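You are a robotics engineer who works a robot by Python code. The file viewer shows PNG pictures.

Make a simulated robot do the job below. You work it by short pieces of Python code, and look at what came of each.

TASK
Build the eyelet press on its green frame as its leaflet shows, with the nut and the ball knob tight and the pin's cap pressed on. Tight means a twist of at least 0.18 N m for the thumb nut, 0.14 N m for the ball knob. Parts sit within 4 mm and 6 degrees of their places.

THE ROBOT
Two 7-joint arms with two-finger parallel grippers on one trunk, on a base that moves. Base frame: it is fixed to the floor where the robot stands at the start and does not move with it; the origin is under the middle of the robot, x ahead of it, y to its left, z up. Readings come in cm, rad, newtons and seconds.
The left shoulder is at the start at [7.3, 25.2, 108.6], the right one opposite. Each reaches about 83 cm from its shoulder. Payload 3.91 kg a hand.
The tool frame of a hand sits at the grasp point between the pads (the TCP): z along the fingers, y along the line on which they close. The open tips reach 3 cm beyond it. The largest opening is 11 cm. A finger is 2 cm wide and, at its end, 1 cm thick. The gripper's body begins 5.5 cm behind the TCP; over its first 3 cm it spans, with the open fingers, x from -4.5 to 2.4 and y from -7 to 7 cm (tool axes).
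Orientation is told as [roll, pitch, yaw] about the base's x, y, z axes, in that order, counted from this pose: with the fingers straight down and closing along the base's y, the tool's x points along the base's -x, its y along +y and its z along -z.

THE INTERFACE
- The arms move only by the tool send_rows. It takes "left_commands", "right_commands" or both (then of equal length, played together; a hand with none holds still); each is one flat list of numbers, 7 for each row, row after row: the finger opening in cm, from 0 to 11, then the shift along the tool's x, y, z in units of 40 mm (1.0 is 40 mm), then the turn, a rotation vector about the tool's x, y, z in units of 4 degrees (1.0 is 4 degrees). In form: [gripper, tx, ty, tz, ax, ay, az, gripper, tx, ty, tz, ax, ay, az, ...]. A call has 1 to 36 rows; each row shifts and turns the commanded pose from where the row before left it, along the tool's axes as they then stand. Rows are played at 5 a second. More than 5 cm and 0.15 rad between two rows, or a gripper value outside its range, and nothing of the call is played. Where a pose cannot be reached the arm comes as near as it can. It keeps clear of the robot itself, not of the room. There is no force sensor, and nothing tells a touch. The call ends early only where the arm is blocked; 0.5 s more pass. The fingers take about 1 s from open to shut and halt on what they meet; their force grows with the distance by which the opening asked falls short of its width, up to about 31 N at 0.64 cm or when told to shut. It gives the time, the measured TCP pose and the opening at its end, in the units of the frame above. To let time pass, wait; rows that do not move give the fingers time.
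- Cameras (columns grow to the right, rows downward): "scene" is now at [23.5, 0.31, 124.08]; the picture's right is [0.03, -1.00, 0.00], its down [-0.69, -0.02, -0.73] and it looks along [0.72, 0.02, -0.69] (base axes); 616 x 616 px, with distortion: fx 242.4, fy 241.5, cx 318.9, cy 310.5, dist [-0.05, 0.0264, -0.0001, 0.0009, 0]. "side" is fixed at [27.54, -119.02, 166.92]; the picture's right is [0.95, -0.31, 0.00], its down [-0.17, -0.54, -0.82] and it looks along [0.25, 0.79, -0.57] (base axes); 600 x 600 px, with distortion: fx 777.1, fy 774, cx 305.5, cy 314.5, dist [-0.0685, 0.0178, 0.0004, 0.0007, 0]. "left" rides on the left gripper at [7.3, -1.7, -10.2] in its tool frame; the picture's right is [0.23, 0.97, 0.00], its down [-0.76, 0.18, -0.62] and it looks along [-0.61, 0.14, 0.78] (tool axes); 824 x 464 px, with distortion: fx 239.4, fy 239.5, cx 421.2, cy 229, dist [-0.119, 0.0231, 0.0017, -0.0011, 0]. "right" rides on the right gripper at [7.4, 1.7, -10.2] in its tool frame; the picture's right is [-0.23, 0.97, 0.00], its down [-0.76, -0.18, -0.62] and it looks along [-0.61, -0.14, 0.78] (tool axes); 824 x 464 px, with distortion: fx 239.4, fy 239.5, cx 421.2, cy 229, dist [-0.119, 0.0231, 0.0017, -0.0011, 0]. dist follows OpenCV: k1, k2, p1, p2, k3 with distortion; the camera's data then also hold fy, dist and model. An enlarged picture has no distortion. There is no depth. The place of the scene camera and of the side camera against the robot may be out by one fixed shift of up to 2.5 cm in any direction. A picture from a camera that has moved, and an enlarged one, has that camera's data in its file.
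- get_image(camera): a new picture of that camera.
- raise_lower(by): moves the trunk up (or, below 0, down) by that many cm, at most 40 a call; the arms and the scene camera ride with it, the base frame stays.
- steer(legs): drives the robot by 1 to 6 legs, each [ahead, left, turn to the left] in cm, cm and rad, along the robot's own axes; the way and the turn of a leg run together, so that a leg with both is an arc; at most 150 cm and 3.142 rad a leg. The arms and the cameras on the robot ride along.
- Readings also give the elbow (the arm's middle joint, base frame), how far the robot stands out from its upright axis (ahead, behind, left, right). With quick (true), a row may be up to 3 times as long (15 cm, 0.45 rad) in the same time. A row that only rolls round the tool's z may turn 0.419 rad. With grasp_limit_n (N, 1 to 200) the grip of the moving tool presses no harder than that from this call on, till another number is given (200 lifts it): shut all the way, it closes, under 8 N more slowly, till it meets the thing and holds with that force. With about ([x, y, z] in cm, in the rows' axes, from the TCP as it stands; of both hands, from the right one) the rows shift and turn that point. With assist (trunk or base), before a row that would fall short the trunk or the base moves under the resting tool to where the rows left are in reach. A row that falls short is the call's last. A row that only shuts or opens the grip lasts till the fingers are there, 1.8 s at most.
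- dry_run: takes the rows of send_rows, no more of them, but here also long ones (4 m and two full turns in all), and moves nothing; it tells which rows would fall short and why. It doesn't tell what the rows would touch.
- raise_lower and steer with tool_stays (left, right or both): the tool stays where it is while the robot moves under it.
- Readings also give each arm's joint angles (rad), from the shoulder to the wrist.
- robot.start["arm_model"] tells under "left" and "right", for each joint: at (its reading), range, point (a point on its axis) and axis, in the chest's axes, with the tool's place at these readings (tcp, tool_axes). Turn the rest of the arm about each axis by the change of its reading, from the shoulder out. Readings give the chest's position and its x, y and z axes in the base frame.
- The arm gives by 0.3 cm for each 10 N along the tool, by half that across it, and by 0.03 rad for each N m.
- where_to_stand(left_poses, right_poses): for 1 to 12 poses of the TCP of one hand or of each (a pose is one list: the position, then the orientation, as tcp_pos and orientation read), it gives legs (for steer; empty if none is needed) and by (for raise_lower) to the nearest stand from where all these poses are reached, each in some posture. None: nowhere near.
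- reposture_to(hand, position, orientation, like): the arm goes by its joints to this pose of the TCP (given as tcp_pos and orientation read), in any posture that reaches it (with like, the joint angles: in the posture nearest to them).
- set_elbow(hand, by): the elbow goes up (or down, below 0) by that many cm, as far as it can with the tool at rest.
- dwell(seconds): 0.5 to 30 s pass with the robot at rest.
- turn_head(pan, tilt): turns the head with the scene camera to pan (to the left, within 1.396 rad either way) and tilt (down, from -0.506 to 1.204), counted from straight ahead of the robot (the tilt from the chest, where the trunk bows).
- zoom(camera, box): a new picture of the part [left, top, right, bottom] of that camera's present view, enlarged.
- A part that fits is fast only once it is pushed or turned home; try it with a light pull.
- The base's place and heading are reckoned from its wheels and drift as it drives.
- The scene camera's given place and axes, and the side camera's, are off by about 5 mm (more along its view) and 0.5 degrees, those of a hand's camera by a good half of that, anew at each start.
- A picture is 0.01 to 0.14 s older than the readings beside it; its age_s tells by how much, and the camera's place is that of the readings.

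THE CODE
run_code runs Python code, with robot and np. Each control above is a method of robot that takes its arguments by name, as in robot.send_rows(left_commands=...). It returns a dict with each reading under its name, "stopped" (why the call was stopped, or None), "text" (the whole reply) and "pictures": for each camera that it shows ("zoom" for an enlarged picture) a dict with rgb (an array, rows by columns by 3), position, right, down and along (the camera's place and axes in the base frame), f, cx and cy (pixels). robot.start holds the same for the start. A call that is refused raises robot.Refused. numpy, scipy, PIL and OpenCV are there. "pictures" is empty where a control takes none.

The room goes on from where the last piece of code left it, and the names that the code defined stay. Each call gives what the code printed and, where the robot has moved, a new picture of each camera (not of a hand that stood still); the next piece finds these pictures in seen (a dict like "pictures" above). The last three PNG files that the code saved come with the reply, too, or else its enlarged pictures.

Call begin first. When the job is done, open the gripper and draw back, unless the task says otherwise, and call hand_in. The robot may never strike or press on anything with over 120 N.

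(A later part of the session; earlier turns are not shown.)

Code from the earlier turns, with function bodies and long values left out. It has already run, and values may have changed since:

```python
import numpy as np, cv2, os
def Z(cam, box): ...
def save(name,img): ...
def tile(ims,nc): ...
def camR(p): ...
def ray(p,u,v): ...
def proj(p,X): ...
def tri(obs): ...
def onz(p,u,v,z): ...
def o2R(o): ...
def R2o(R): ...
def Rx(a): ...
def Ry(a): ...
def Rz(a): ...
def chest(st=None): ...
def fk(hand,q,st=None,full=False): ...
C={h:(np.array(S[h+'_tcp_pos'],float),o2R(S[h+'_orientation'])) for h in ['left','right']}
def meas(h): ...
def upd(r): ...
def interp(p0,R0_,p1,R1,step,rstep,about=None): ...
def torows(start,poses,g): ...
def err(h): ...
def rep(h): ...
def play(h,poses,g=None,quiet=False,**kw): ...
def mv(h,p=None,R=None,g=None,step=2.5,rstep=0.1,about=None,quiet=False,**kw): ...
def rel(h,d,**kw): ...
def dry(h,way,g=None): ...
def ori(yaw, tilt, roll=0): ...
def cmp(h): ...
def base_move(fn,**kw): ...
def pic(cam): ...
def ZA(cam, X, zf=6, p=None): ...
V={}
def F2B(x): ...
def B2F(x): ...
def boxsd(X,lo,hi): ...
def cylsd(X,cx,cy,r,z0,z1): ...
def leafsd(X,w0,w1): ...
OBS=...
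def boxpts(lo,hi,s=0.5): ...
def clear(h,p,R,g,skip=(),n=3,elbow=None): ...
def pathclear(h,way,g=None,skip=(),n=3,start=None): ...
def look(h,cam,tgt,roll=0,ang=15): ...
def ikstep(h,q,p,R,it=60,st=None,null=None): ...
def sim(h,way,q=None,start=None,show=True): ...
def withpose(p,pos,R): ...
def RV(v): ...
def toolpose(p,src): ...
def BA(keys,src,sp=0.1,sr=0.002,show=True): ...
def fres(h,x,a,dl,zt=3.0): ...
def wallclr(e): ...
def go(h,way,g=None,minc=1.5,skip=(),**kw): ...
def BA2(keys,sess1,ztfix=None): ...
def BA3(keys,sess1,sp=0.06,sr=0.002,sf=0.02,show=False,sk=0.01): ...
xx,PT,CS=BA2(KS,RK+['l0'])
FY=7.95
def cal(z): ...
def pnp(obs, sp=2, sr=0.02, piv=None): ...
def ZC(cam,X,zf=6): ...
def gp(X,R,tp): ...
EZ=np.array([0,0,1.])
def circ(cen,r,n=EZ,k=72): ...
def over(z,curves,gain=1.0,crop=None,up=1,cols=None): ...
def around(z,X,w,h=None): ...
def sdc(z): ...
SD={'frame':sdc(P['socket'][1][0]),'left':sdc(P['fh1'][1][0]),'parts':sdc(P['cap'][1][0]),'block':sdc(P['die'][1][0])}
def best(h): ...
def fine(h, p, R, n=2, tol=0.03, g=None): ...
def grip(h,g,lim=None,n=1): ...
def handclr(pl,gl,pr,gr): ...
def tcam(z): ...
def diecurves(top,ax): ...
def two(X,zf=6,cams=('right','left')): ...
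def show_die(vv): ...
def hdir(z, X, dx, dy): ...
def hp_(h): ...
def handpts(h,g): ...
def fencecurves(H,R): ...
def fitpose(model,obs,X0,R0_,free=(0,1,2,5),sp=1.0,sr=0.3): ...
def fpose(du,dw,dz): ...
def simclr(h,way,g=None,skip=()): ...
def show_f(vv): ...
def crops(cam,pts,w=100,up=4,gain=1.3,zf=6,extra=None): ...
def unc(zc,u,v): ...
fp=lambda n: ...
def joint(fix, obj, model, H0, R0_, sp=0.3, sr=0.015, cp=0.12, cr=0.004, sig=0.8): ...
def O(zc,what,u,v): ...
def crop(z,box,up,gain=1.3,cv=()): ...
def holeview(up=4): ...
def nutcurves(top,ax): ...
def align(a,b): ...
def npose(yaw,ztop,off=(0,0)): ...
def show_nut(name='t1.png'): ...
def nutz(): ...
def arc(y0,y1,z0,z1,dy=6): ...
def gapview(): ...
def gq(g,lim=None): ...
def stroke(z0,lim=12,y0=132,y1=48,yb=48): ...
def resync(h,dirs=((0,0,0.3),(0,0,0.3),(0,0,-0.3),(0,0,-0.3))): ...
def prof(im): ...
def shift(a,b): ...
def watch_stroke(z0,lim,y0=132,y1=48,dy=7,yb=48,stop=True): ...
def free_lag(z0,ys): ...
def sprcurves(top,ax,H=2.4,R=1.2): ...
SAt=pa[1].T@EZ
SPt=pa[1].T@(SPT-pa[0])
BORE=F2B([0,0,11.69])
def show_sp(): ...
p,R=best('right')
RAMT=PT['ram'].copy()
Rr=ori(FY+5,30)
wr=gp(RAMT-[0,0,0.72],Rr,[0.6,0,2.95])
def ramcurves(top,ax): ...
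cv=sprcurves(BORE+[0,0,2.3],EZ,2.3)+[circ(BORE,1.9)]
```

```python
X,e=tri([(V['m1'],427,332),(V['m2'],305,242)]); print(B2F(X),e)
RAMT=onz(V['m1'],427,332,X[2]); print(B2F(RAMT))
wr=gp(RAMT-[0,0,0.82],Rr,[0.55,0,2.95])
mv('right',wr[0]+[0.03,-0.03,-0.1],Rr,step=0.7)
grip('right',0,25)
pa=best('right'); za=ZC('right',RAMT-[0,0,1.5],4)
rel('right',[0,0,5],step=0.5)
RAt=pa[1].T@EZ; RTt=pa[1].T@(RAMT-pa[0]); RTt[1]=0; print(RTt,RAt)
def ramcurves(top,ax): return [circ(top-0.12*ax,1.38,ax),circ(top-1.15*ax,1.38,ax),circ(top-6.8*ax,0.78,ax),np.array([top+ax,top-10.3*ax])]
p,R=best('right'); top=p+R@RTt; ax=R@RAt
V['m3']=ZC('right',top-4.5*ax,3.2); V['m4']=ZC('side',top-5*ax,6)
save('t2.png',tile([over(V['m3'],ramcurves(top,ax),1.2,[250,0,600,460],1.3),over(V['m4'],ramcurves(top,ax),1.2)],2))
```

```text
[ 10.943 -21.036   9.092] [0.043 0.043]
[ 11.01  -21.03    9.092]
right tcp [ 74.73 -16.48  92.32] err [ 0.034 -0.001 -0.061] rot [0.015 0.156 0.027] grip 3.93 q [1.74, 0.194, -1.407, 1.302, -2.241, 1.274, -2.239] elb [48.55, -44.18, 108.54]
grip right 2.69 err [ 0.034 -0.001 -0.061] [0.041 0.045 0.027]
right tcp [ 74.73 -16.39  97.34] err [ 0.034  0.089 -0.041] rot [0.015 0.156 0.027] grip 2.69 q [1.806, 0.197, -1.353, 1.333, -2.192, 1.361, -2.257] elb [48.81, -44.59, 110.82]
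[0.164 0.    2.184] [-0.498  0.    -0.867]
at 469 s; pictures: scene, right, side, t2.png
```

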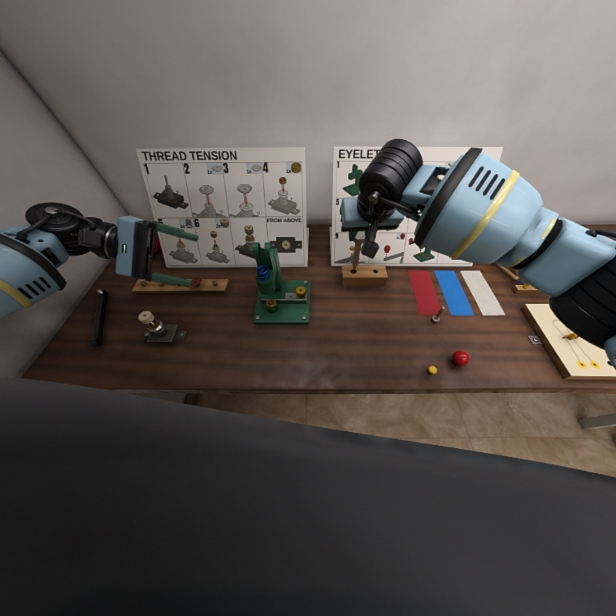

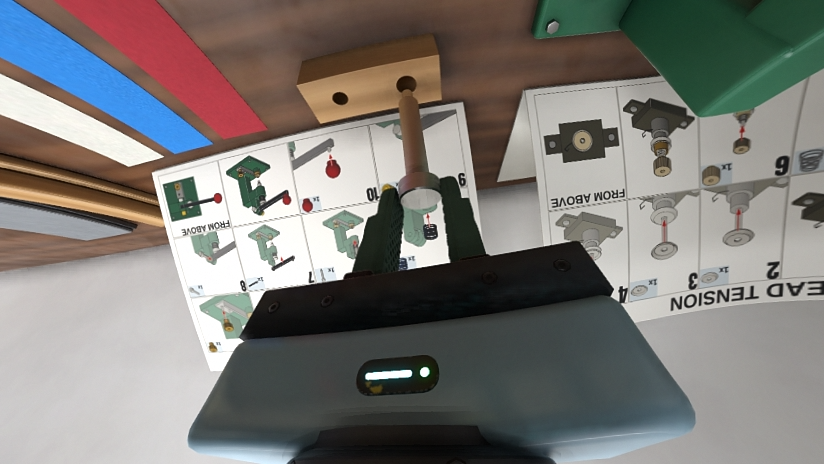

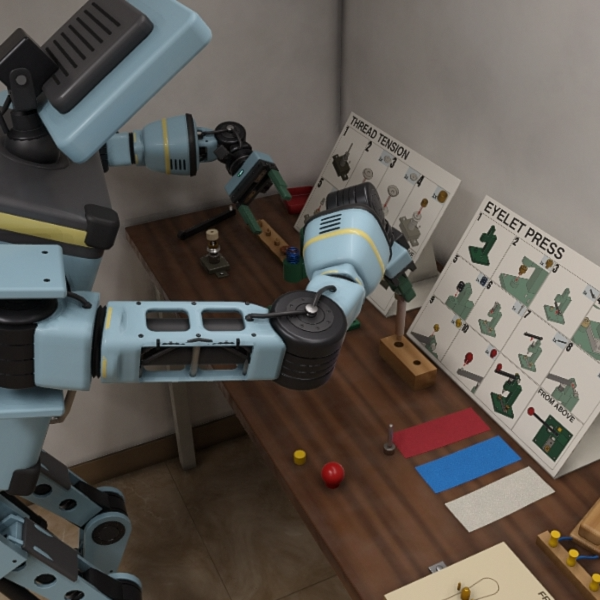

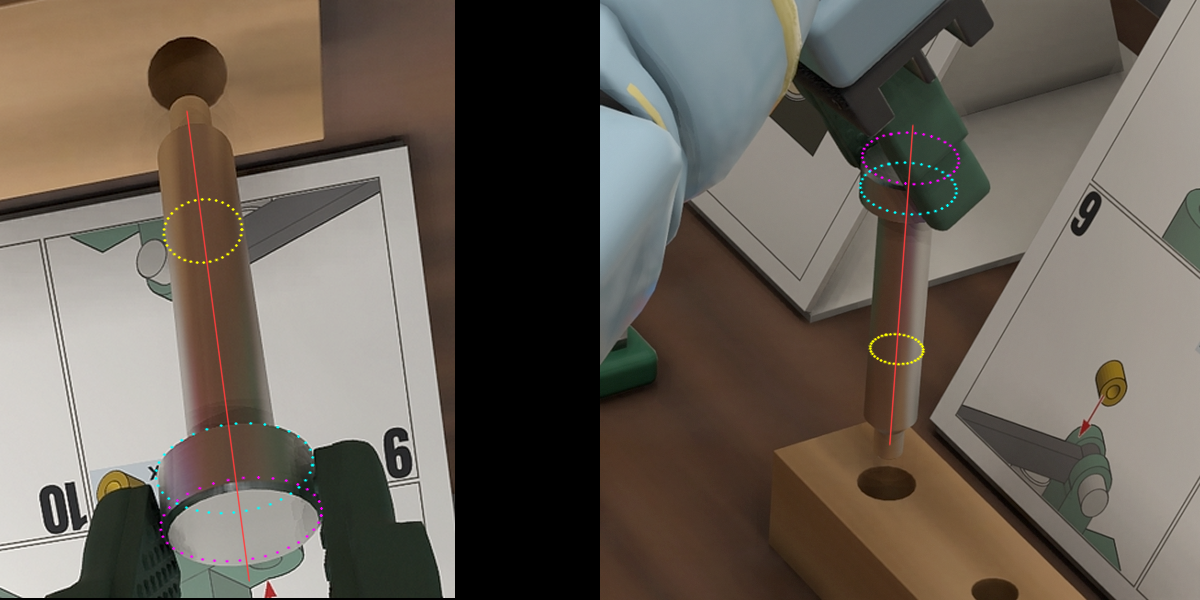

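```python
RL=10.7
Rr2=ori(FY+5,30); Rr2=align(Rr2@RAt,EZ)@Rr2
def rpose(ztip,du=0,dw=0): return gp(F2B([du,dw,ztip+RL]),Rr2,RTt)
way=[(C['right'][0]+[0,0,2],C['right'][1]),rpose(15,0,-18),rpose(15.5,-5,-6),rpose(15.5,-3,0),rpose(14.7)]
go('right',way,step=2)
def ramcurves(top,ax): return [circ(top-1.15*ax,1.38,ax),circ(top-9.3*ax,0.78,ax),circ(top-RL*ax,0.4,ax),np.array([top,top-(RL+3)*ax])]
def show_ram(X,sz=(420,420,420)):
    p,R=best('right'); top=p+R@RTt; ax=R@RAt; print('ram tip',B2F(top-RL*ax),'top',B2F(top),ax)
    cv=ramcurves(top,ax)+[circ(BORE,1.9),np.array([BORE,BORE+[0,0,8]])]
    vv={k:ZC(k,X,6) for k in ('right','left','scene')}
    save('t1.png',tile([over(vv[k],cv,1.4,around(vv[k],X,s),600/s) for k,s in zip(('right','left','scene'),sz)],3)); return vv
vv=show_ram(BORE+[0,0,3],(400,440,250))
```

```text
clear [(7.02, 'finger', 'clevis'), (10.23, 'finger', 'spring'), (11.6, 'finger', 'block')]
right tcp [ 61.03   2.71 108.7 ] err [ 0.125 -0.157 -0.055] rot [0.016 0.04  0.027] grip 2.69 q [2.068, -0.262, -1.367, 1.26, -2.058, 1.609, -1.904] elb [47.55, -29.03, 119.22]
ram tip [ 0.141 -0.155 14.741] top [ 0.155 -0.152 25.441] [0.001 0.    1.   ]
at 473 s; pictures: scene, right, side, t1.png
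```

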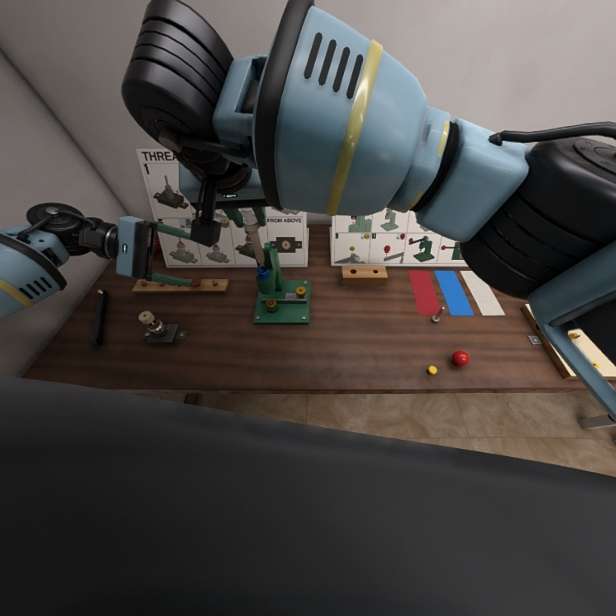

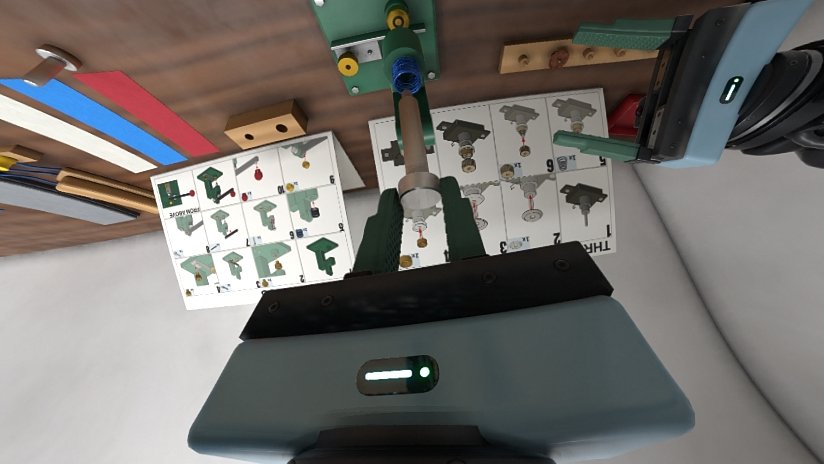

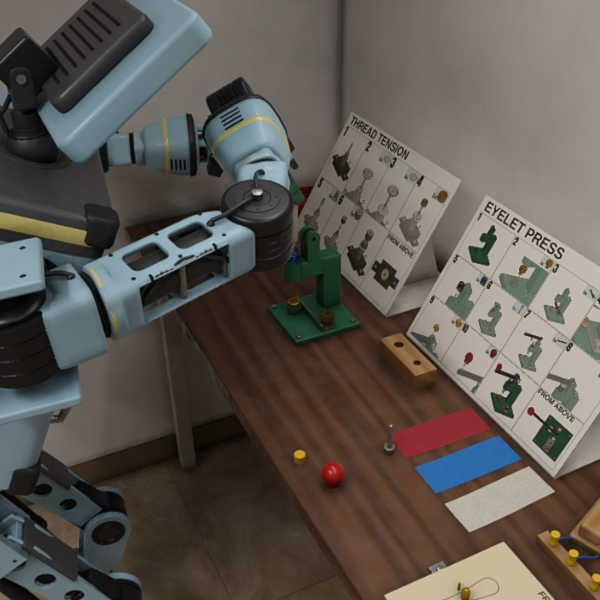

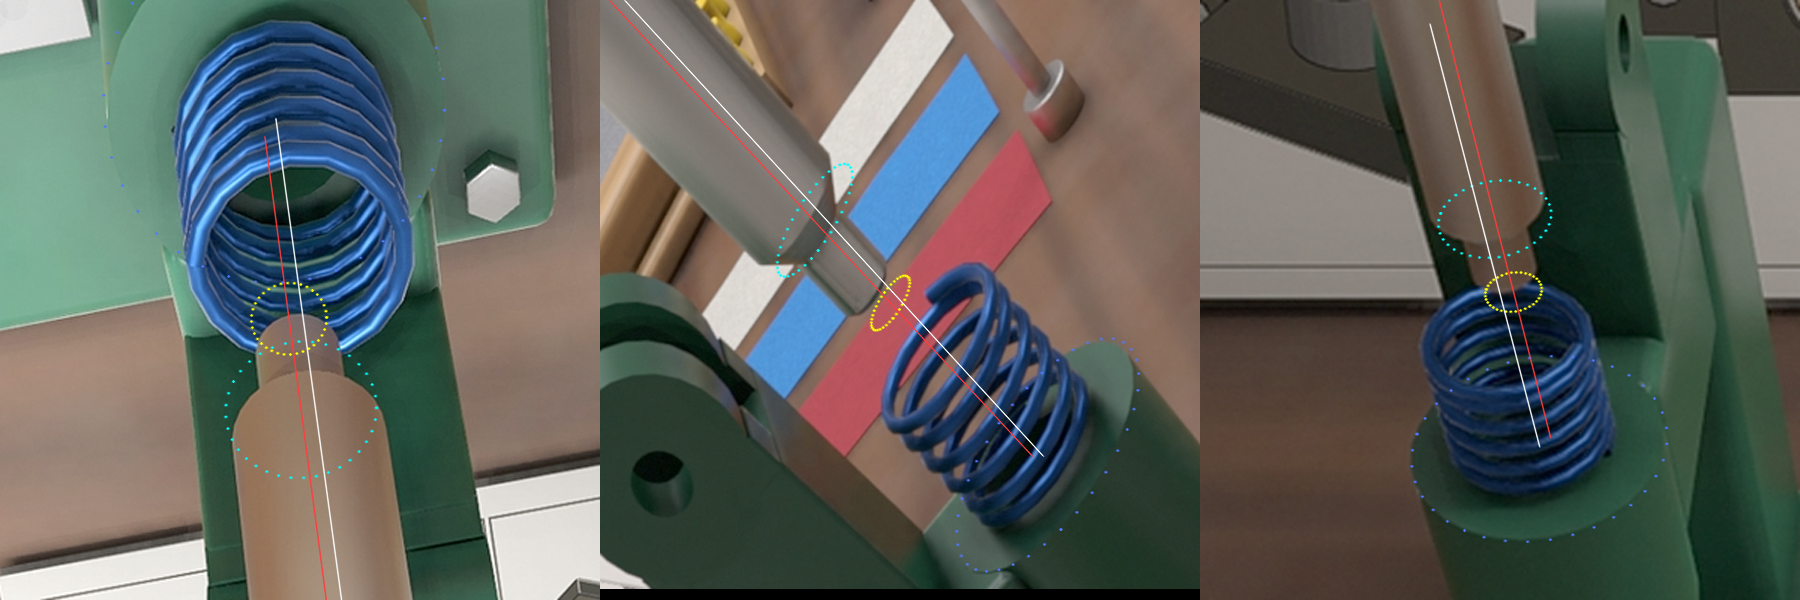

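```python
RL=10.35
def ramcurves(top,ax): return [circ(top-1.15*ax,1.38,ax),circ(top-9.0*ax,0.78,ax),circ(top-RL*ax,0.4,ax),np.array([top,top-(RL+3)*ax])]
mv('right',*rpose(13.5,0.0,0.02),step=0.4,quiet=True)
p,R=best('right'); print(B2F(p+R@RTt-RL*(R@RAt)))
mv('right',*rpose(10.8,0.0,0.0),step=0.3)
vv=show_ram(BORE+[0,0,1.5],(400,360,200))
```

```text
[ 0.293 -0.133 13.478]
right tcp [ 61.15   2.98 104.53] err [0.245 0.113 0.025] rot [-0.033  0.029 -0.001] grip 2.69 q [2.005, -0.253, -1.429, 1.285, -2.1, 1.557, -1.868] elb [47.33, -29.63, 117.25]
ram tip [ 0.207  0.063 10.951] top [ 0.212  0.061 21.301] [ 0.001 -0.     1.   ]
at 477 s; pictures: scene, right, side, t1.png
```

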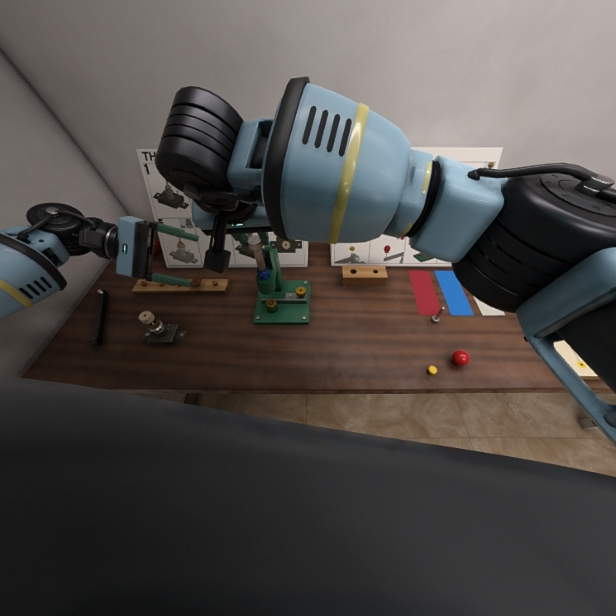

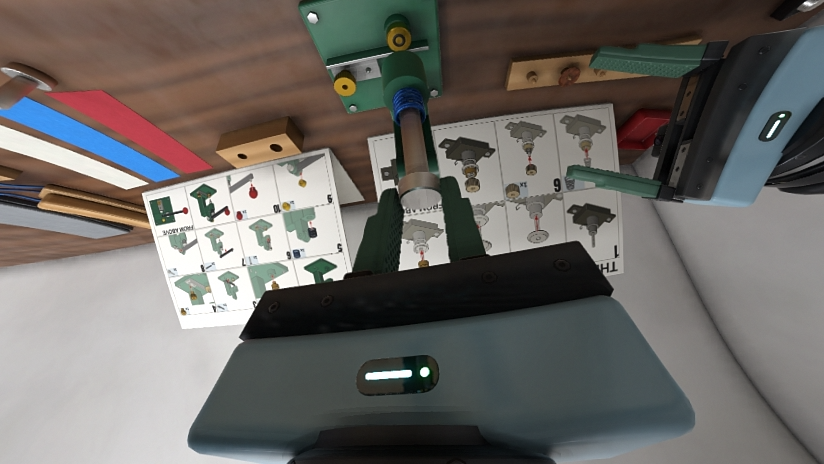

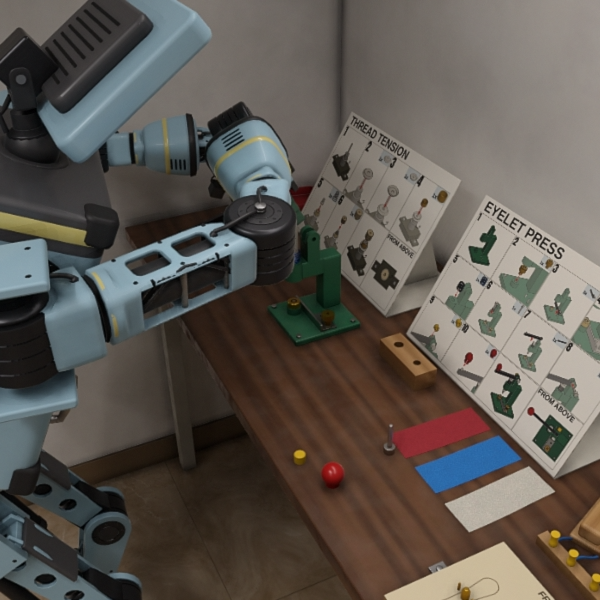

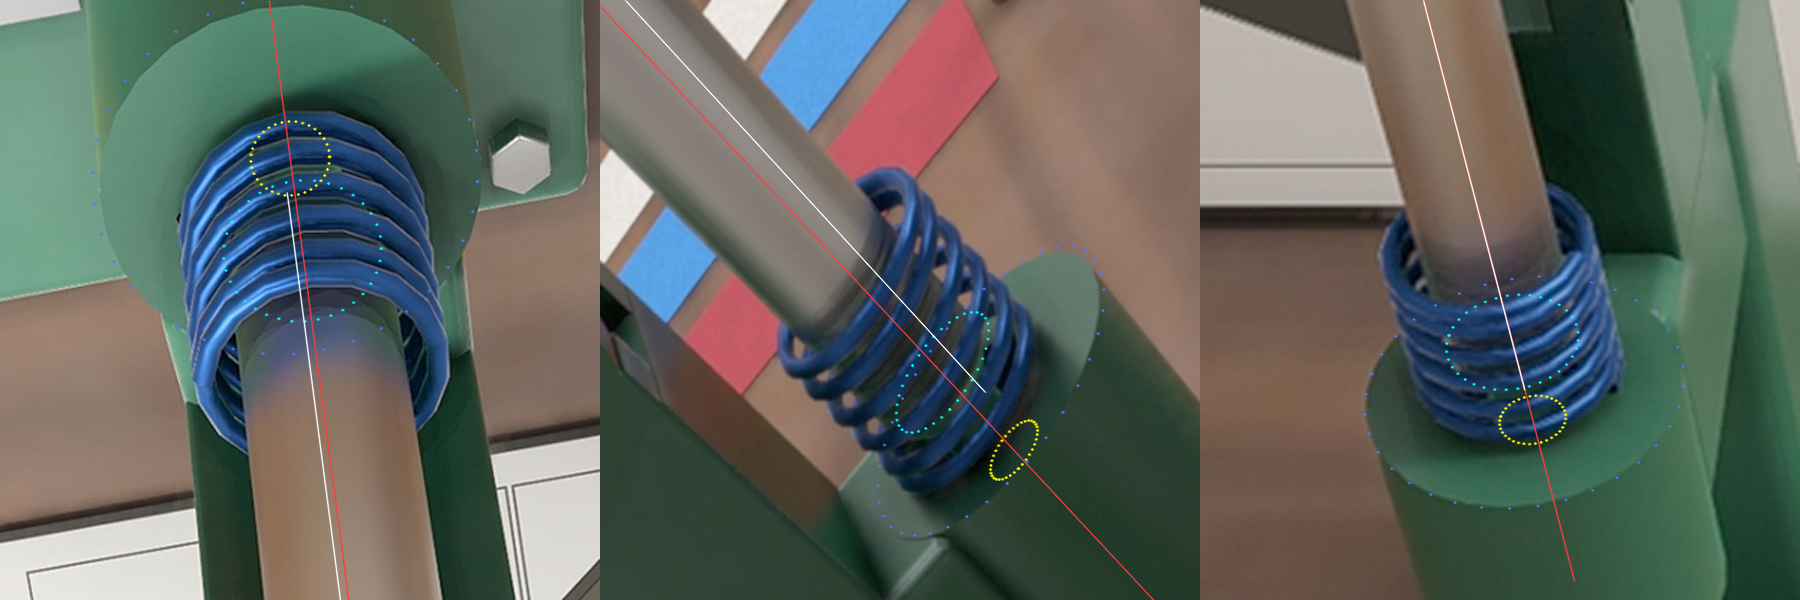

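```python
def rtip():
    p,R=best('right'); return B2F(p+R@RTt-RL*(R@RAt))
du,dw=-0.17,-0.07
mv('right',*rpose(10.6,du,dw),step=0.1,quiet=True); b=rtip(); print(b)
for zt in [10.35,10.1,9.8,9.4,8.6]:
    du+=0.5*(0.04-b[0]); dw+=0.5*(-0.05-b[1])
    mv('right',*rpose(zt,du,dw),step=0.12,quiet=True); b=rtip(); print(zt,b,round(du,2),round(dw,2))
    if b[2]-zt>0.3: break
vv=show_ram(BORE+[0,0,1.5],(400,360,200))
```

```text
[-0.031 -0.048 10.743]
10.35 [ 0.079 -0.096 10.493] -0.13 -0.07
10.1 [-0.062 -0.001 10.151] -0.15 -0.05
9.8 [ 0.082 -0.031  9.971] -0.1 -0.07
9.4 [ 0.049 -0.051  9.591] -0.12 -0.08
8.6 [ 0.037 -0.141  8.705] -0.13 -0.08
ram tip [ 0.037 -0.141  8.705] top [ 0.034 -0.166 19.055] [ 0.    -0.002  1.   ]
at 484 s; pictures: scene, right, side, t1.png
```

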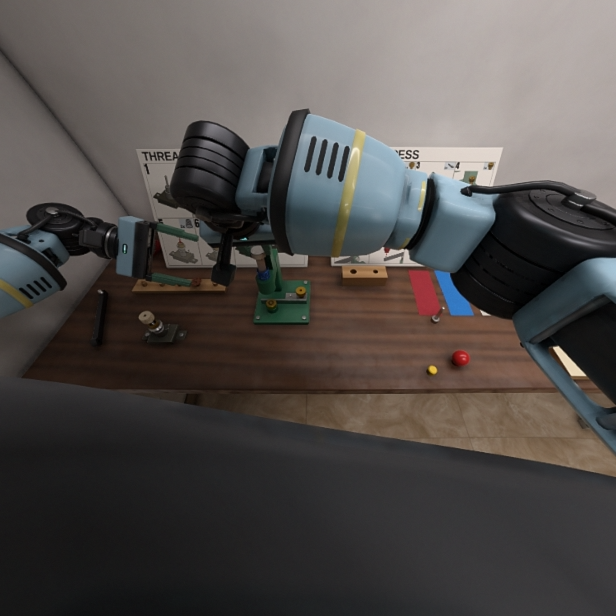

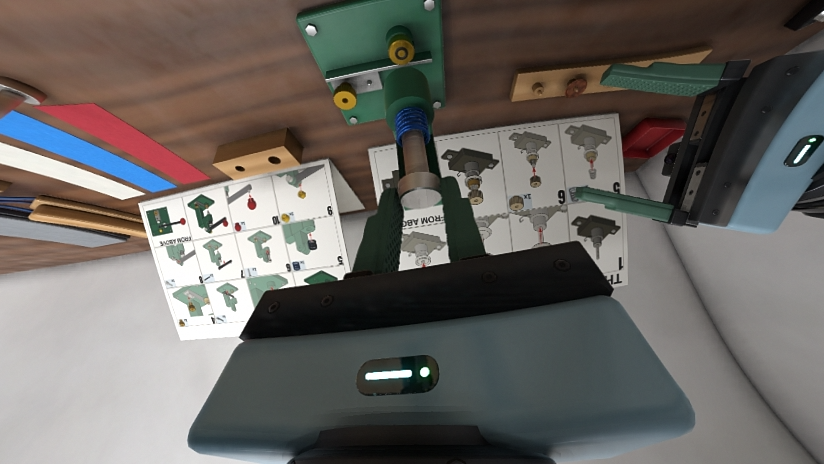

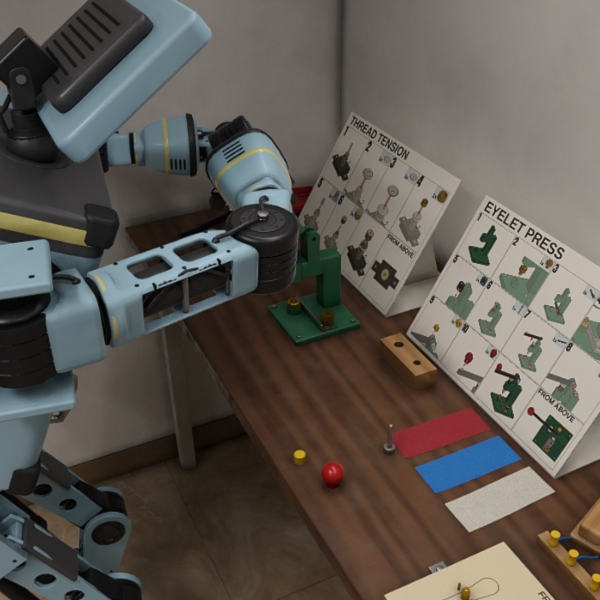

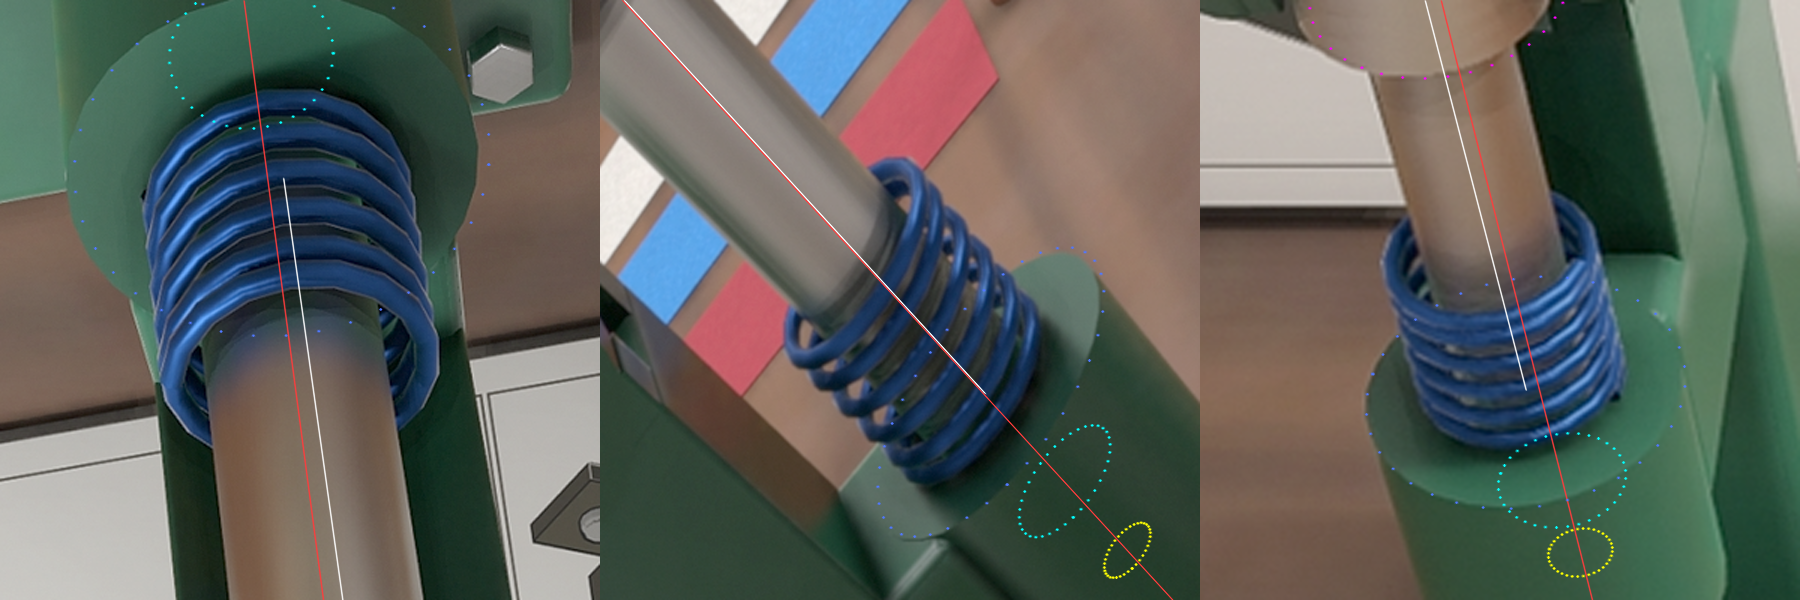

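```python
du,dw=-0.13,-0.05
for zt in [7.6,6.6,5.6,5.0,4.8]:
    mv('right',*rpose(zt,du,dw),step=0.2,quiet=True); b=rtip(); print(zt,b,err('right')[1])
    if b[2]-zt>0.35: break
vv=show_ram(BORE+[0,0,2],(400,360,200))
```

```text
7.6 [-0.036 -0.053  7.882] [-0.178 -0.005  0.028]
6.6 [-0.027  0.025  6.824] [ 0.003  0.096 -0.087]
5.6 [-0.028 -0.004  5.766] [-0.068 -0.038 -0.144]
5.0 [-0.043  0.048  5.071] [ 0.1    0.118 -0.03 ]
4.8 [-0.106 -0.01   5.014] [ 0.064  0.051 -0.001]
ram tip [-0.106 -0.01   5.014] top [-0.092 -0.027 15.364] [ 0.001 -0.001  1.   ]
at 489 s; pictures: scene, right, side, t1.png
```

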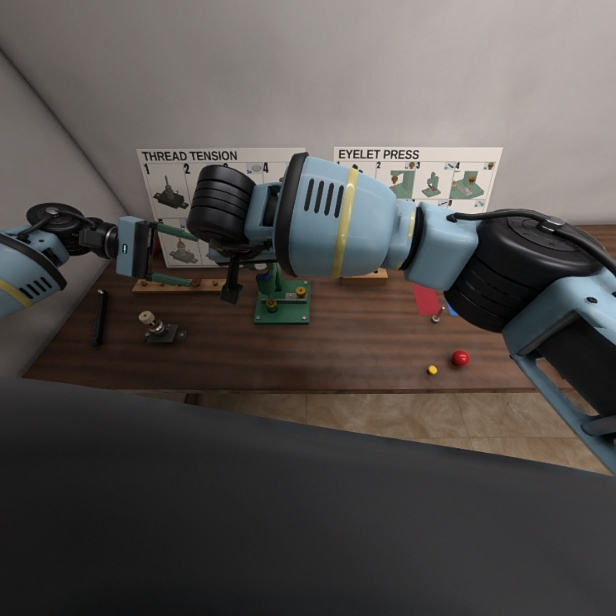

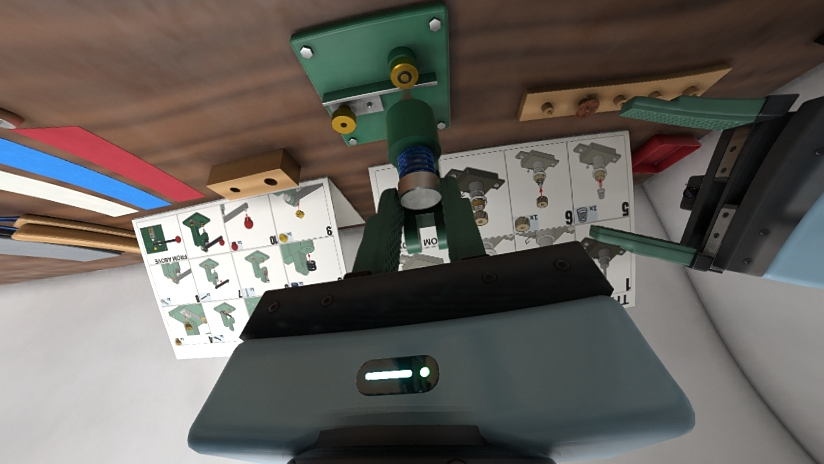

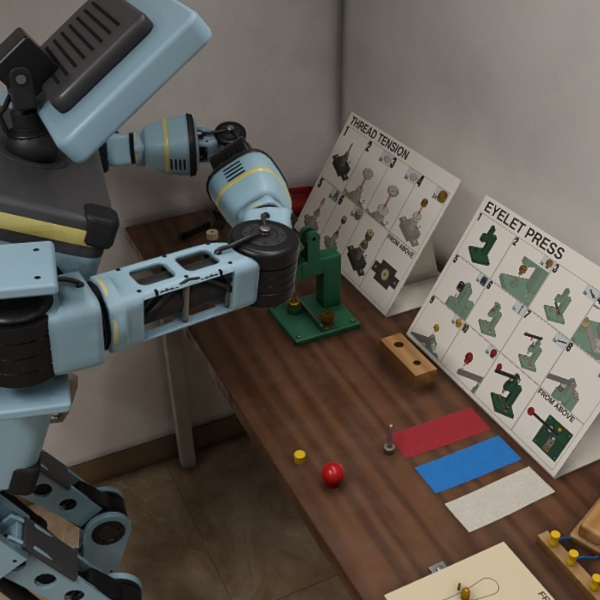

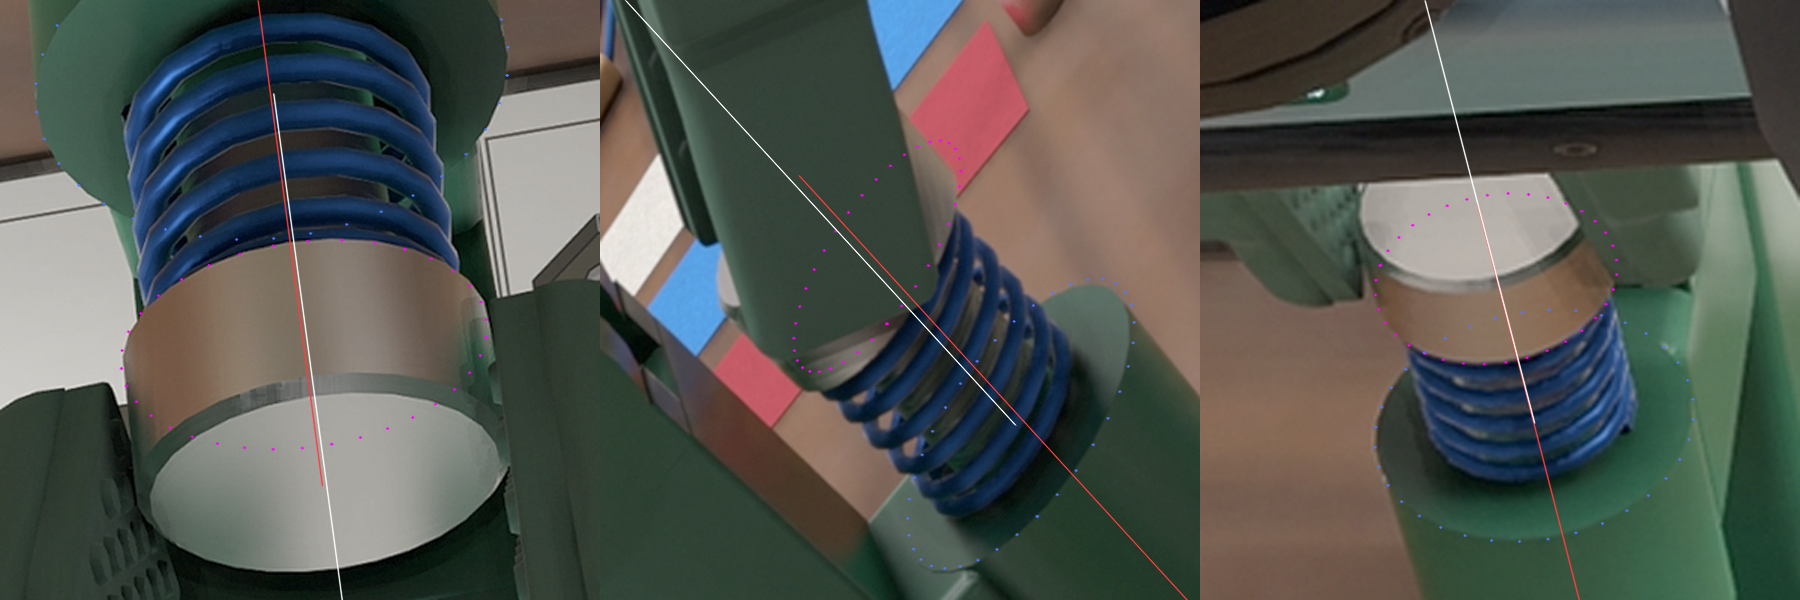

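```python
rel('right',[0,0,-0.1],quiet=True)
grip('right',4.0)
rel('right',C['right'][1]@[0,0,-3.5],step=0.7,quiet=True)
OBS['spring']=lambda X:cylsd(X,0,0,1.4,11.7,15.4); OBS['ramtip']=lambda X:cylsd(X,0,0,0.8,4.8,8.2)
CH=F2B([3.7,0,16.28])
V['c1']=ZC('right',F2B([2,0,15.8]),5); V['c2']=ZC('left',F2B([2,0,15.8]),6)
go('right',[(C['right'][0]+Rz(FY)@[-3,-2,1],C['right'][1]),look('right',F2B([0,-22,26]),CH,170,12)],g=6)
V['c3']=ZC('right',F2B([2,0,15.5]),6)
save('t1.png',tile([over(V[k],[],1.5) for k in ('c1','c2','c3')],1))
```

```text
grip right 4.03 err [0.147 0.    0.155] [-0.007 -0.083 -0.058]
clear [(2.83, 'finger', 'clevis'), (3.1, 'finger', 'spring'), (5.99, 'finger', 'head')]
right tcp [ 64.61 -10.23  98.2 ] err [0.342 0.021 0.25 ] rot [0.126 0.219 0.103] grip 6.01 q [1.166, 0.202, -0.667, 1.445, -1.428, 1.068, -1.187] elb [40.34, -45.69, 93.8]
at 497 s; pictures: scene, right, side, t1.png
```

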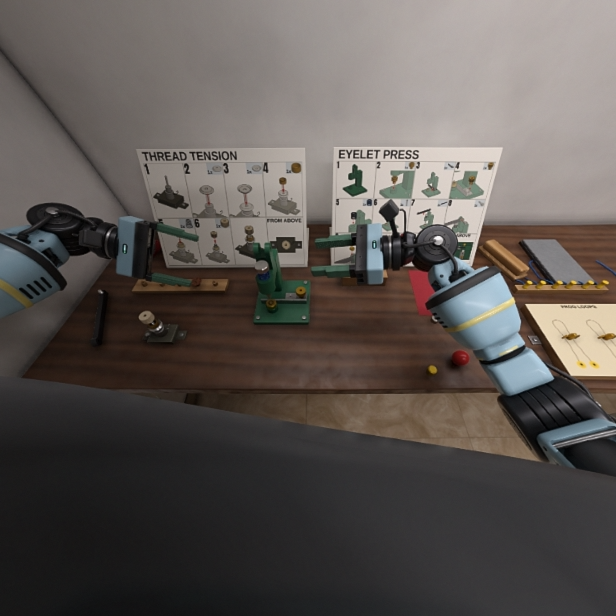

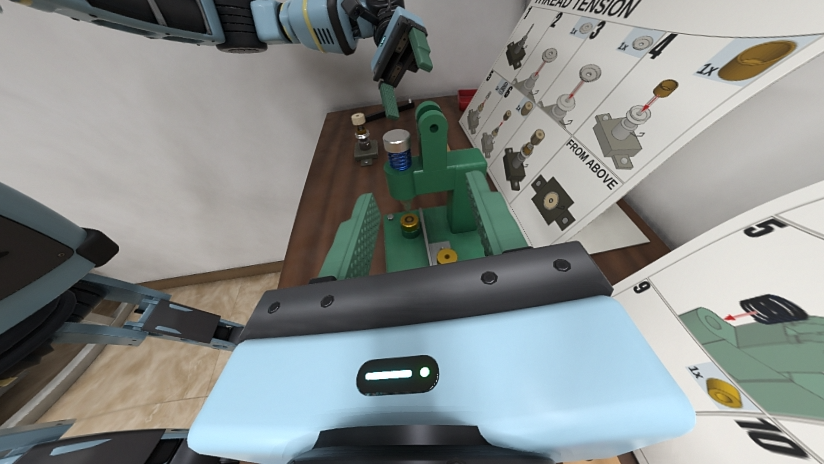

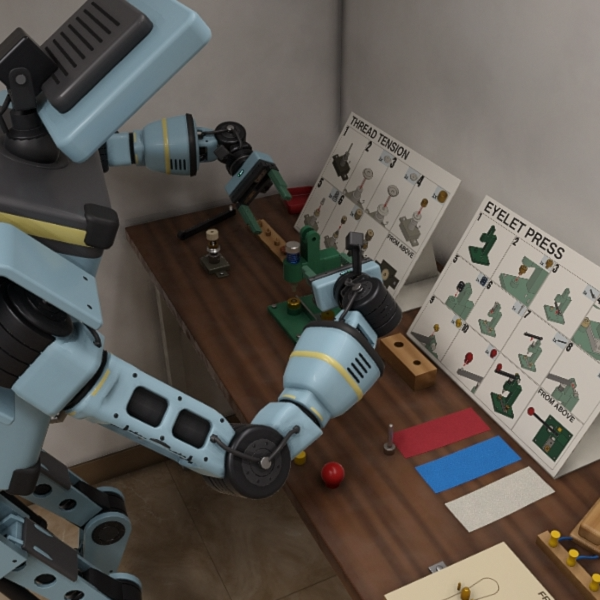

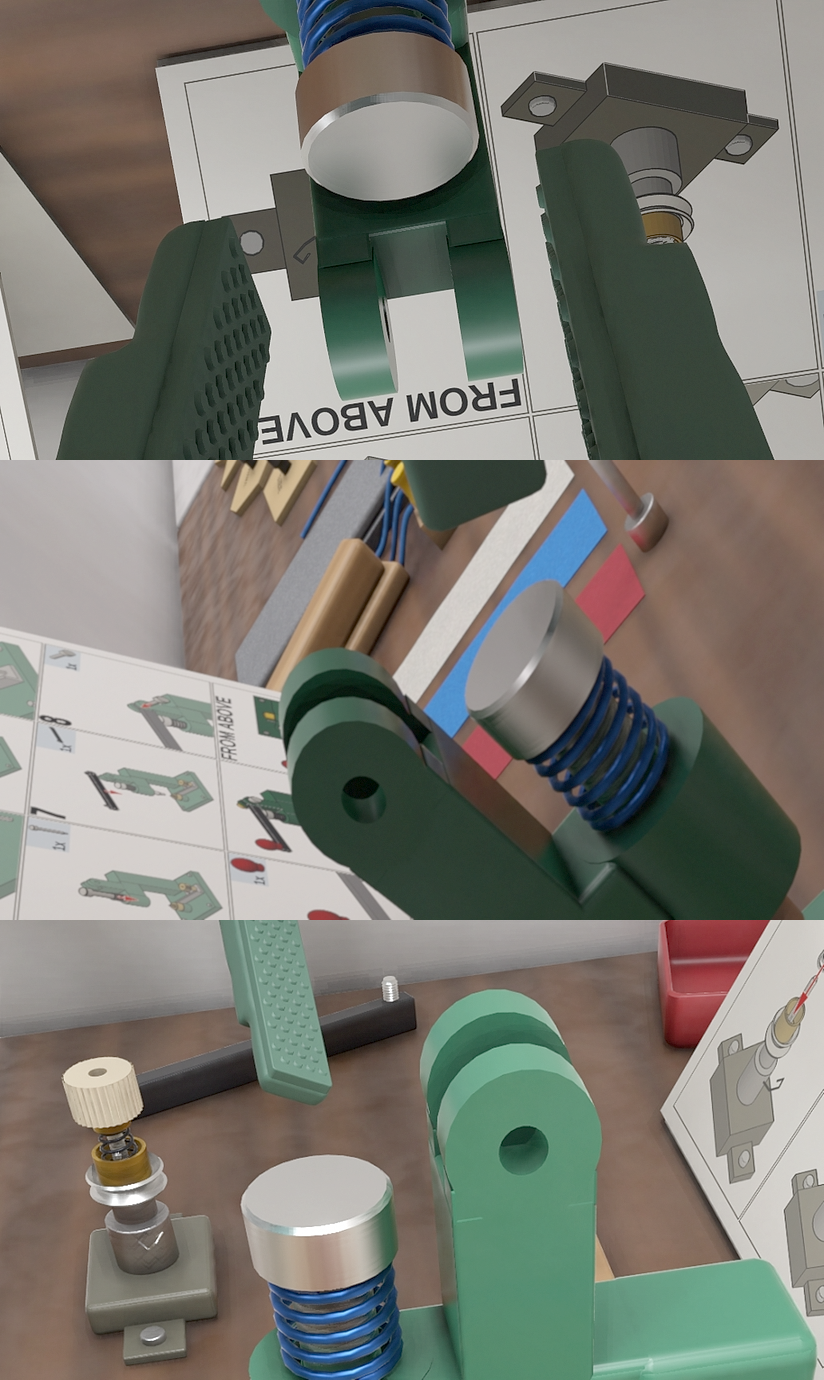

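```python
def onw(z,u,v,w):
    o,dd=ray(z,u,v); o=B2F(o); dd=dd@Rz(FY); return o+dd*(w-o[1])/dd[1]
def onu(z,u,v,w):
    o,dd=ray(z,u,v); o=B2F(o); dd=dd@Rz(FY); return o+dd*(w-o[0])/dd[0]
X,e=tri([(V['c1'],390,150),(V['c2'],519,188),(V['c3'],316,272)]); print('ram top',B2F(X),e)
print('holeR',onw(V['c3'],523,230,-1.6),onw(V['c3'],499,232,-1.6),onw(V['c3'],547,228,-1.6),'holeL',onw(V['c2'],364,339,1.6))
print('floor mark',onw(V['c3'],468,298,-1.6),onw(V['c3'],584,286,-1.6),'top',onw(V['c3'],516,136,-1.6))
for uv in [(371,233),(446,222),(317,241),(499,212)]: print('front',onu(V['c1'],*uv,2.3))
# lever
for n,ob in {'studtop':[(V['lv1'],425,740-460),(V['lv3'],1048-600,211),(V['c3'],390,979-920),(V['lv2'],175,1276-920)],'eyeR':[(V['lv2'],638,1073-920),(V['lv3'],768-600,391),(V['n0'],202,146),(V['n1'],105,559-460),(V['f5'],655,649-460)],
  'endtopR':[(V['lv1'],391,700-460),(V['lv3'],1078-600,233),(V['c3'],415,999-920)],'endbotR':[(V['lv1'],422,659-460),(V['lv3'],1079-600,262),(V['c3'],416,1027-920)]}.items():
    X,e=tri(ob); print(n,B2F(X),e); PT['lv_'+n]=X
X,e=tri([(V['p2'],1148-920+200,337),(SD['parts'],389,668-616)]); print('pin tip',B2F(X),e); PINT=X
X2,e=tri([(V['p2'],1099-920+200,210),(SD['parts'],383,745-616)]); print('pin head top',B2F(X2),e)
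print('head r',np.linalg.norm(onz(V['p2'],1059-720,216,X2[2])-onz(V['p2'],1139-720,203,X2[2]))/2)
```

```text
ram top [ 0.12  -0.048 15.18 ] [0.116 0.144 0.044]
holeR [ 3.747 -1.6   16.205] [ 3.335 -1.6   16.228] [ 4.161 -1.6   16.181] holeL [ 3.688  1.6   16.293]
floor mark [ 2.733 -1.6   15.12 ] [ 4.809 -1.6   15.035] top [ 3.68  -1.6   17.765]
front [ 2.3   -0.676 15.433]
front [ 2.3    0.643 15.457]
front [ 2.3   -1.634 15.418]
front [ 2.3    1.575 15.429]
studtop [ 5.319 47.194  1.2  ] [0.099 0.162 0.084 0.145]
eyeR [-9.178 40.329 -0.118] [0.047 0.04  0.055 0.044 0.023]
endtopR [ 6.534 47.126  0.117] [0.092 0.048 0.068]
endbotR [ 6.455 47.04  -1.182] [0.096 0.061 0.046]
pin tip [ -2.835 -40.853   4.622] [0.077 0.077]
pin head top [ -2.774 -40.794  -0.026] [0.151 0.151]
head r 0.893850261104777
at 497 s; pictures: none, as the robot has not moved
```

```python
PINB=F2B([-2.82,-40.84,-1.2]); pinobs=OBS.pop('pin')
resync('right')
RA=ori(FY,45); A_=gp(PINB+[0,0,0.18],RA,[1,0,2.95])
pdt=RA.T@EZ; pht=RA.T@(PINB+[0,0,0.6]-A_[0])     # pin direction and head centre in the tool
LAY=F2B([-8,-27,-0.3])
RB=ori(FY-90,-45); B_=gp(LAY,RB,pht)
RC=ori(FY-90,45); C_=gp(LAY+[0,0,-0.75],RC,[1,0,2.95])
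RD=ori(FY+90,51); D_=gp(F2B([3.7,-7,16.27]),RD,pht)
up=lambda w,h:(w[0]+[0,0,h],w[1])
w1=[(C['right'][0]+Rz(FY)@[-4,-12,3],C['right'][1]),(F2B([-5,-36,18]),ori(FY-45,-10)),up(A_,10),A_,up(A_,8),(F2B([-8,-30,10]),ori(FY-45,0)),up(B_,5),B_,(B_[0],ori(FY-90,0)),C_,up(C_,10),(F2B([-8,-24,14]),ori(FY-180,0)),(F2B([-4,-20,18]),ori(FY-270,20)),(D_[0]+[0,-6,0],RD),D_]
sim('right',w1); print(simclr('right',w1,3)); print(B2F(B_[0]+RB@[-1,0,2.95]),B2F(B_[0]+RB@[1,0,2.95]))
dry('right',w1[:8])
```

```text
resync right [0.183 0.126 0.281] [0.1   0.135 0.006] spread [0.062 0.015 0.072] [0.017 0.01  0.008]
 q [ 1.08  0.47 -0.51  1.66 -1.27  1.2  -1.15] elb [ 37. -54.  94.] worst 0.0
 q [ 1.64  0.55 -0.99  1.61 -1.69  1.95 -1.53] elb [ 44. -56. 108.] worst 0.0001
 q [ 1.4   0.96 -1.2   2.17 -2.59  1.23 -2.06] elb [ 34. -66. 105.] worst 0.0001
 q [ 1.23  0.91 -1.28  2.02 -2.83  1.05 -1.99] elb [ 33. -65. 101.] worst 0.0
 q [ 1.36  0.95 -1.22  2.15 -2.64  1.19 -2.05] elb [ 34. -66. 104.] worst 0.0
 q [ 1.43  0.46 -1.03  1.81 -2.02  1.92 -1.37] elb [ 43. -53. 101.] worst 0.0001
 q [ 1.01  0.53 -0.6   1.72 -1.69  1.48 -1.  ] elb [ 34. -56.  93.] worst 0.0
 q [ 0.95  0.51 -0.63  1.63 -1.72  1.42 -1.11] elb [ 33. -55.  92.] worst 0.0
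 q [ 1.24  0.41 -1.02  1.72 -2.23  1.81 -0.69] elb [ 40. -52.  96.] worst 0.0001
 q [ 1.71  0.02 -1.82  1.36 -2.05  2.01 -0.33] elb [ 48. -38. 106.] worst 0.0223
 q [ 2.02  0.03 -1.9   1.51 -1.71  2.01 -0.26] elb [ 49. -39. 116.] worst 0.0044
 q [ 1.91  0.41 -1.53  1.77 -1.64  1.59  1.21] elb [ 48. -51. 114.] worst 0.0
 q [ 1.87  0.4  -1.38  1.62 -1.51  1.42  2.63] elb [ 48. -51. 113.] worst 0.0
 q [ 1.67  0.28 -1.16  1.28 -1.3   1.16  2.24] elb [ 47. -47. 107.] worst 0.0001
 q [ 1.7   0.13 -1.19  1.16 -1.33  1.12  2.27] elb [ 48. -42. 108.] worst 0.0
([(-0.88, 'finger', 'table'), (1.43, 'cam', 'cap'), (1.62, 'cam', 'ball'), (2.42, 'cam', 'plate')], 0.0196, array([ 1.7 ,  0.13, -1.19,  1.16, -1.33,  1.12,  2.27]))
[ -8.    -27.994  -1.714] [ -8.   -26.58  -0.3 ]
every row is in reach
at 499 s; pictures: scene, side
```

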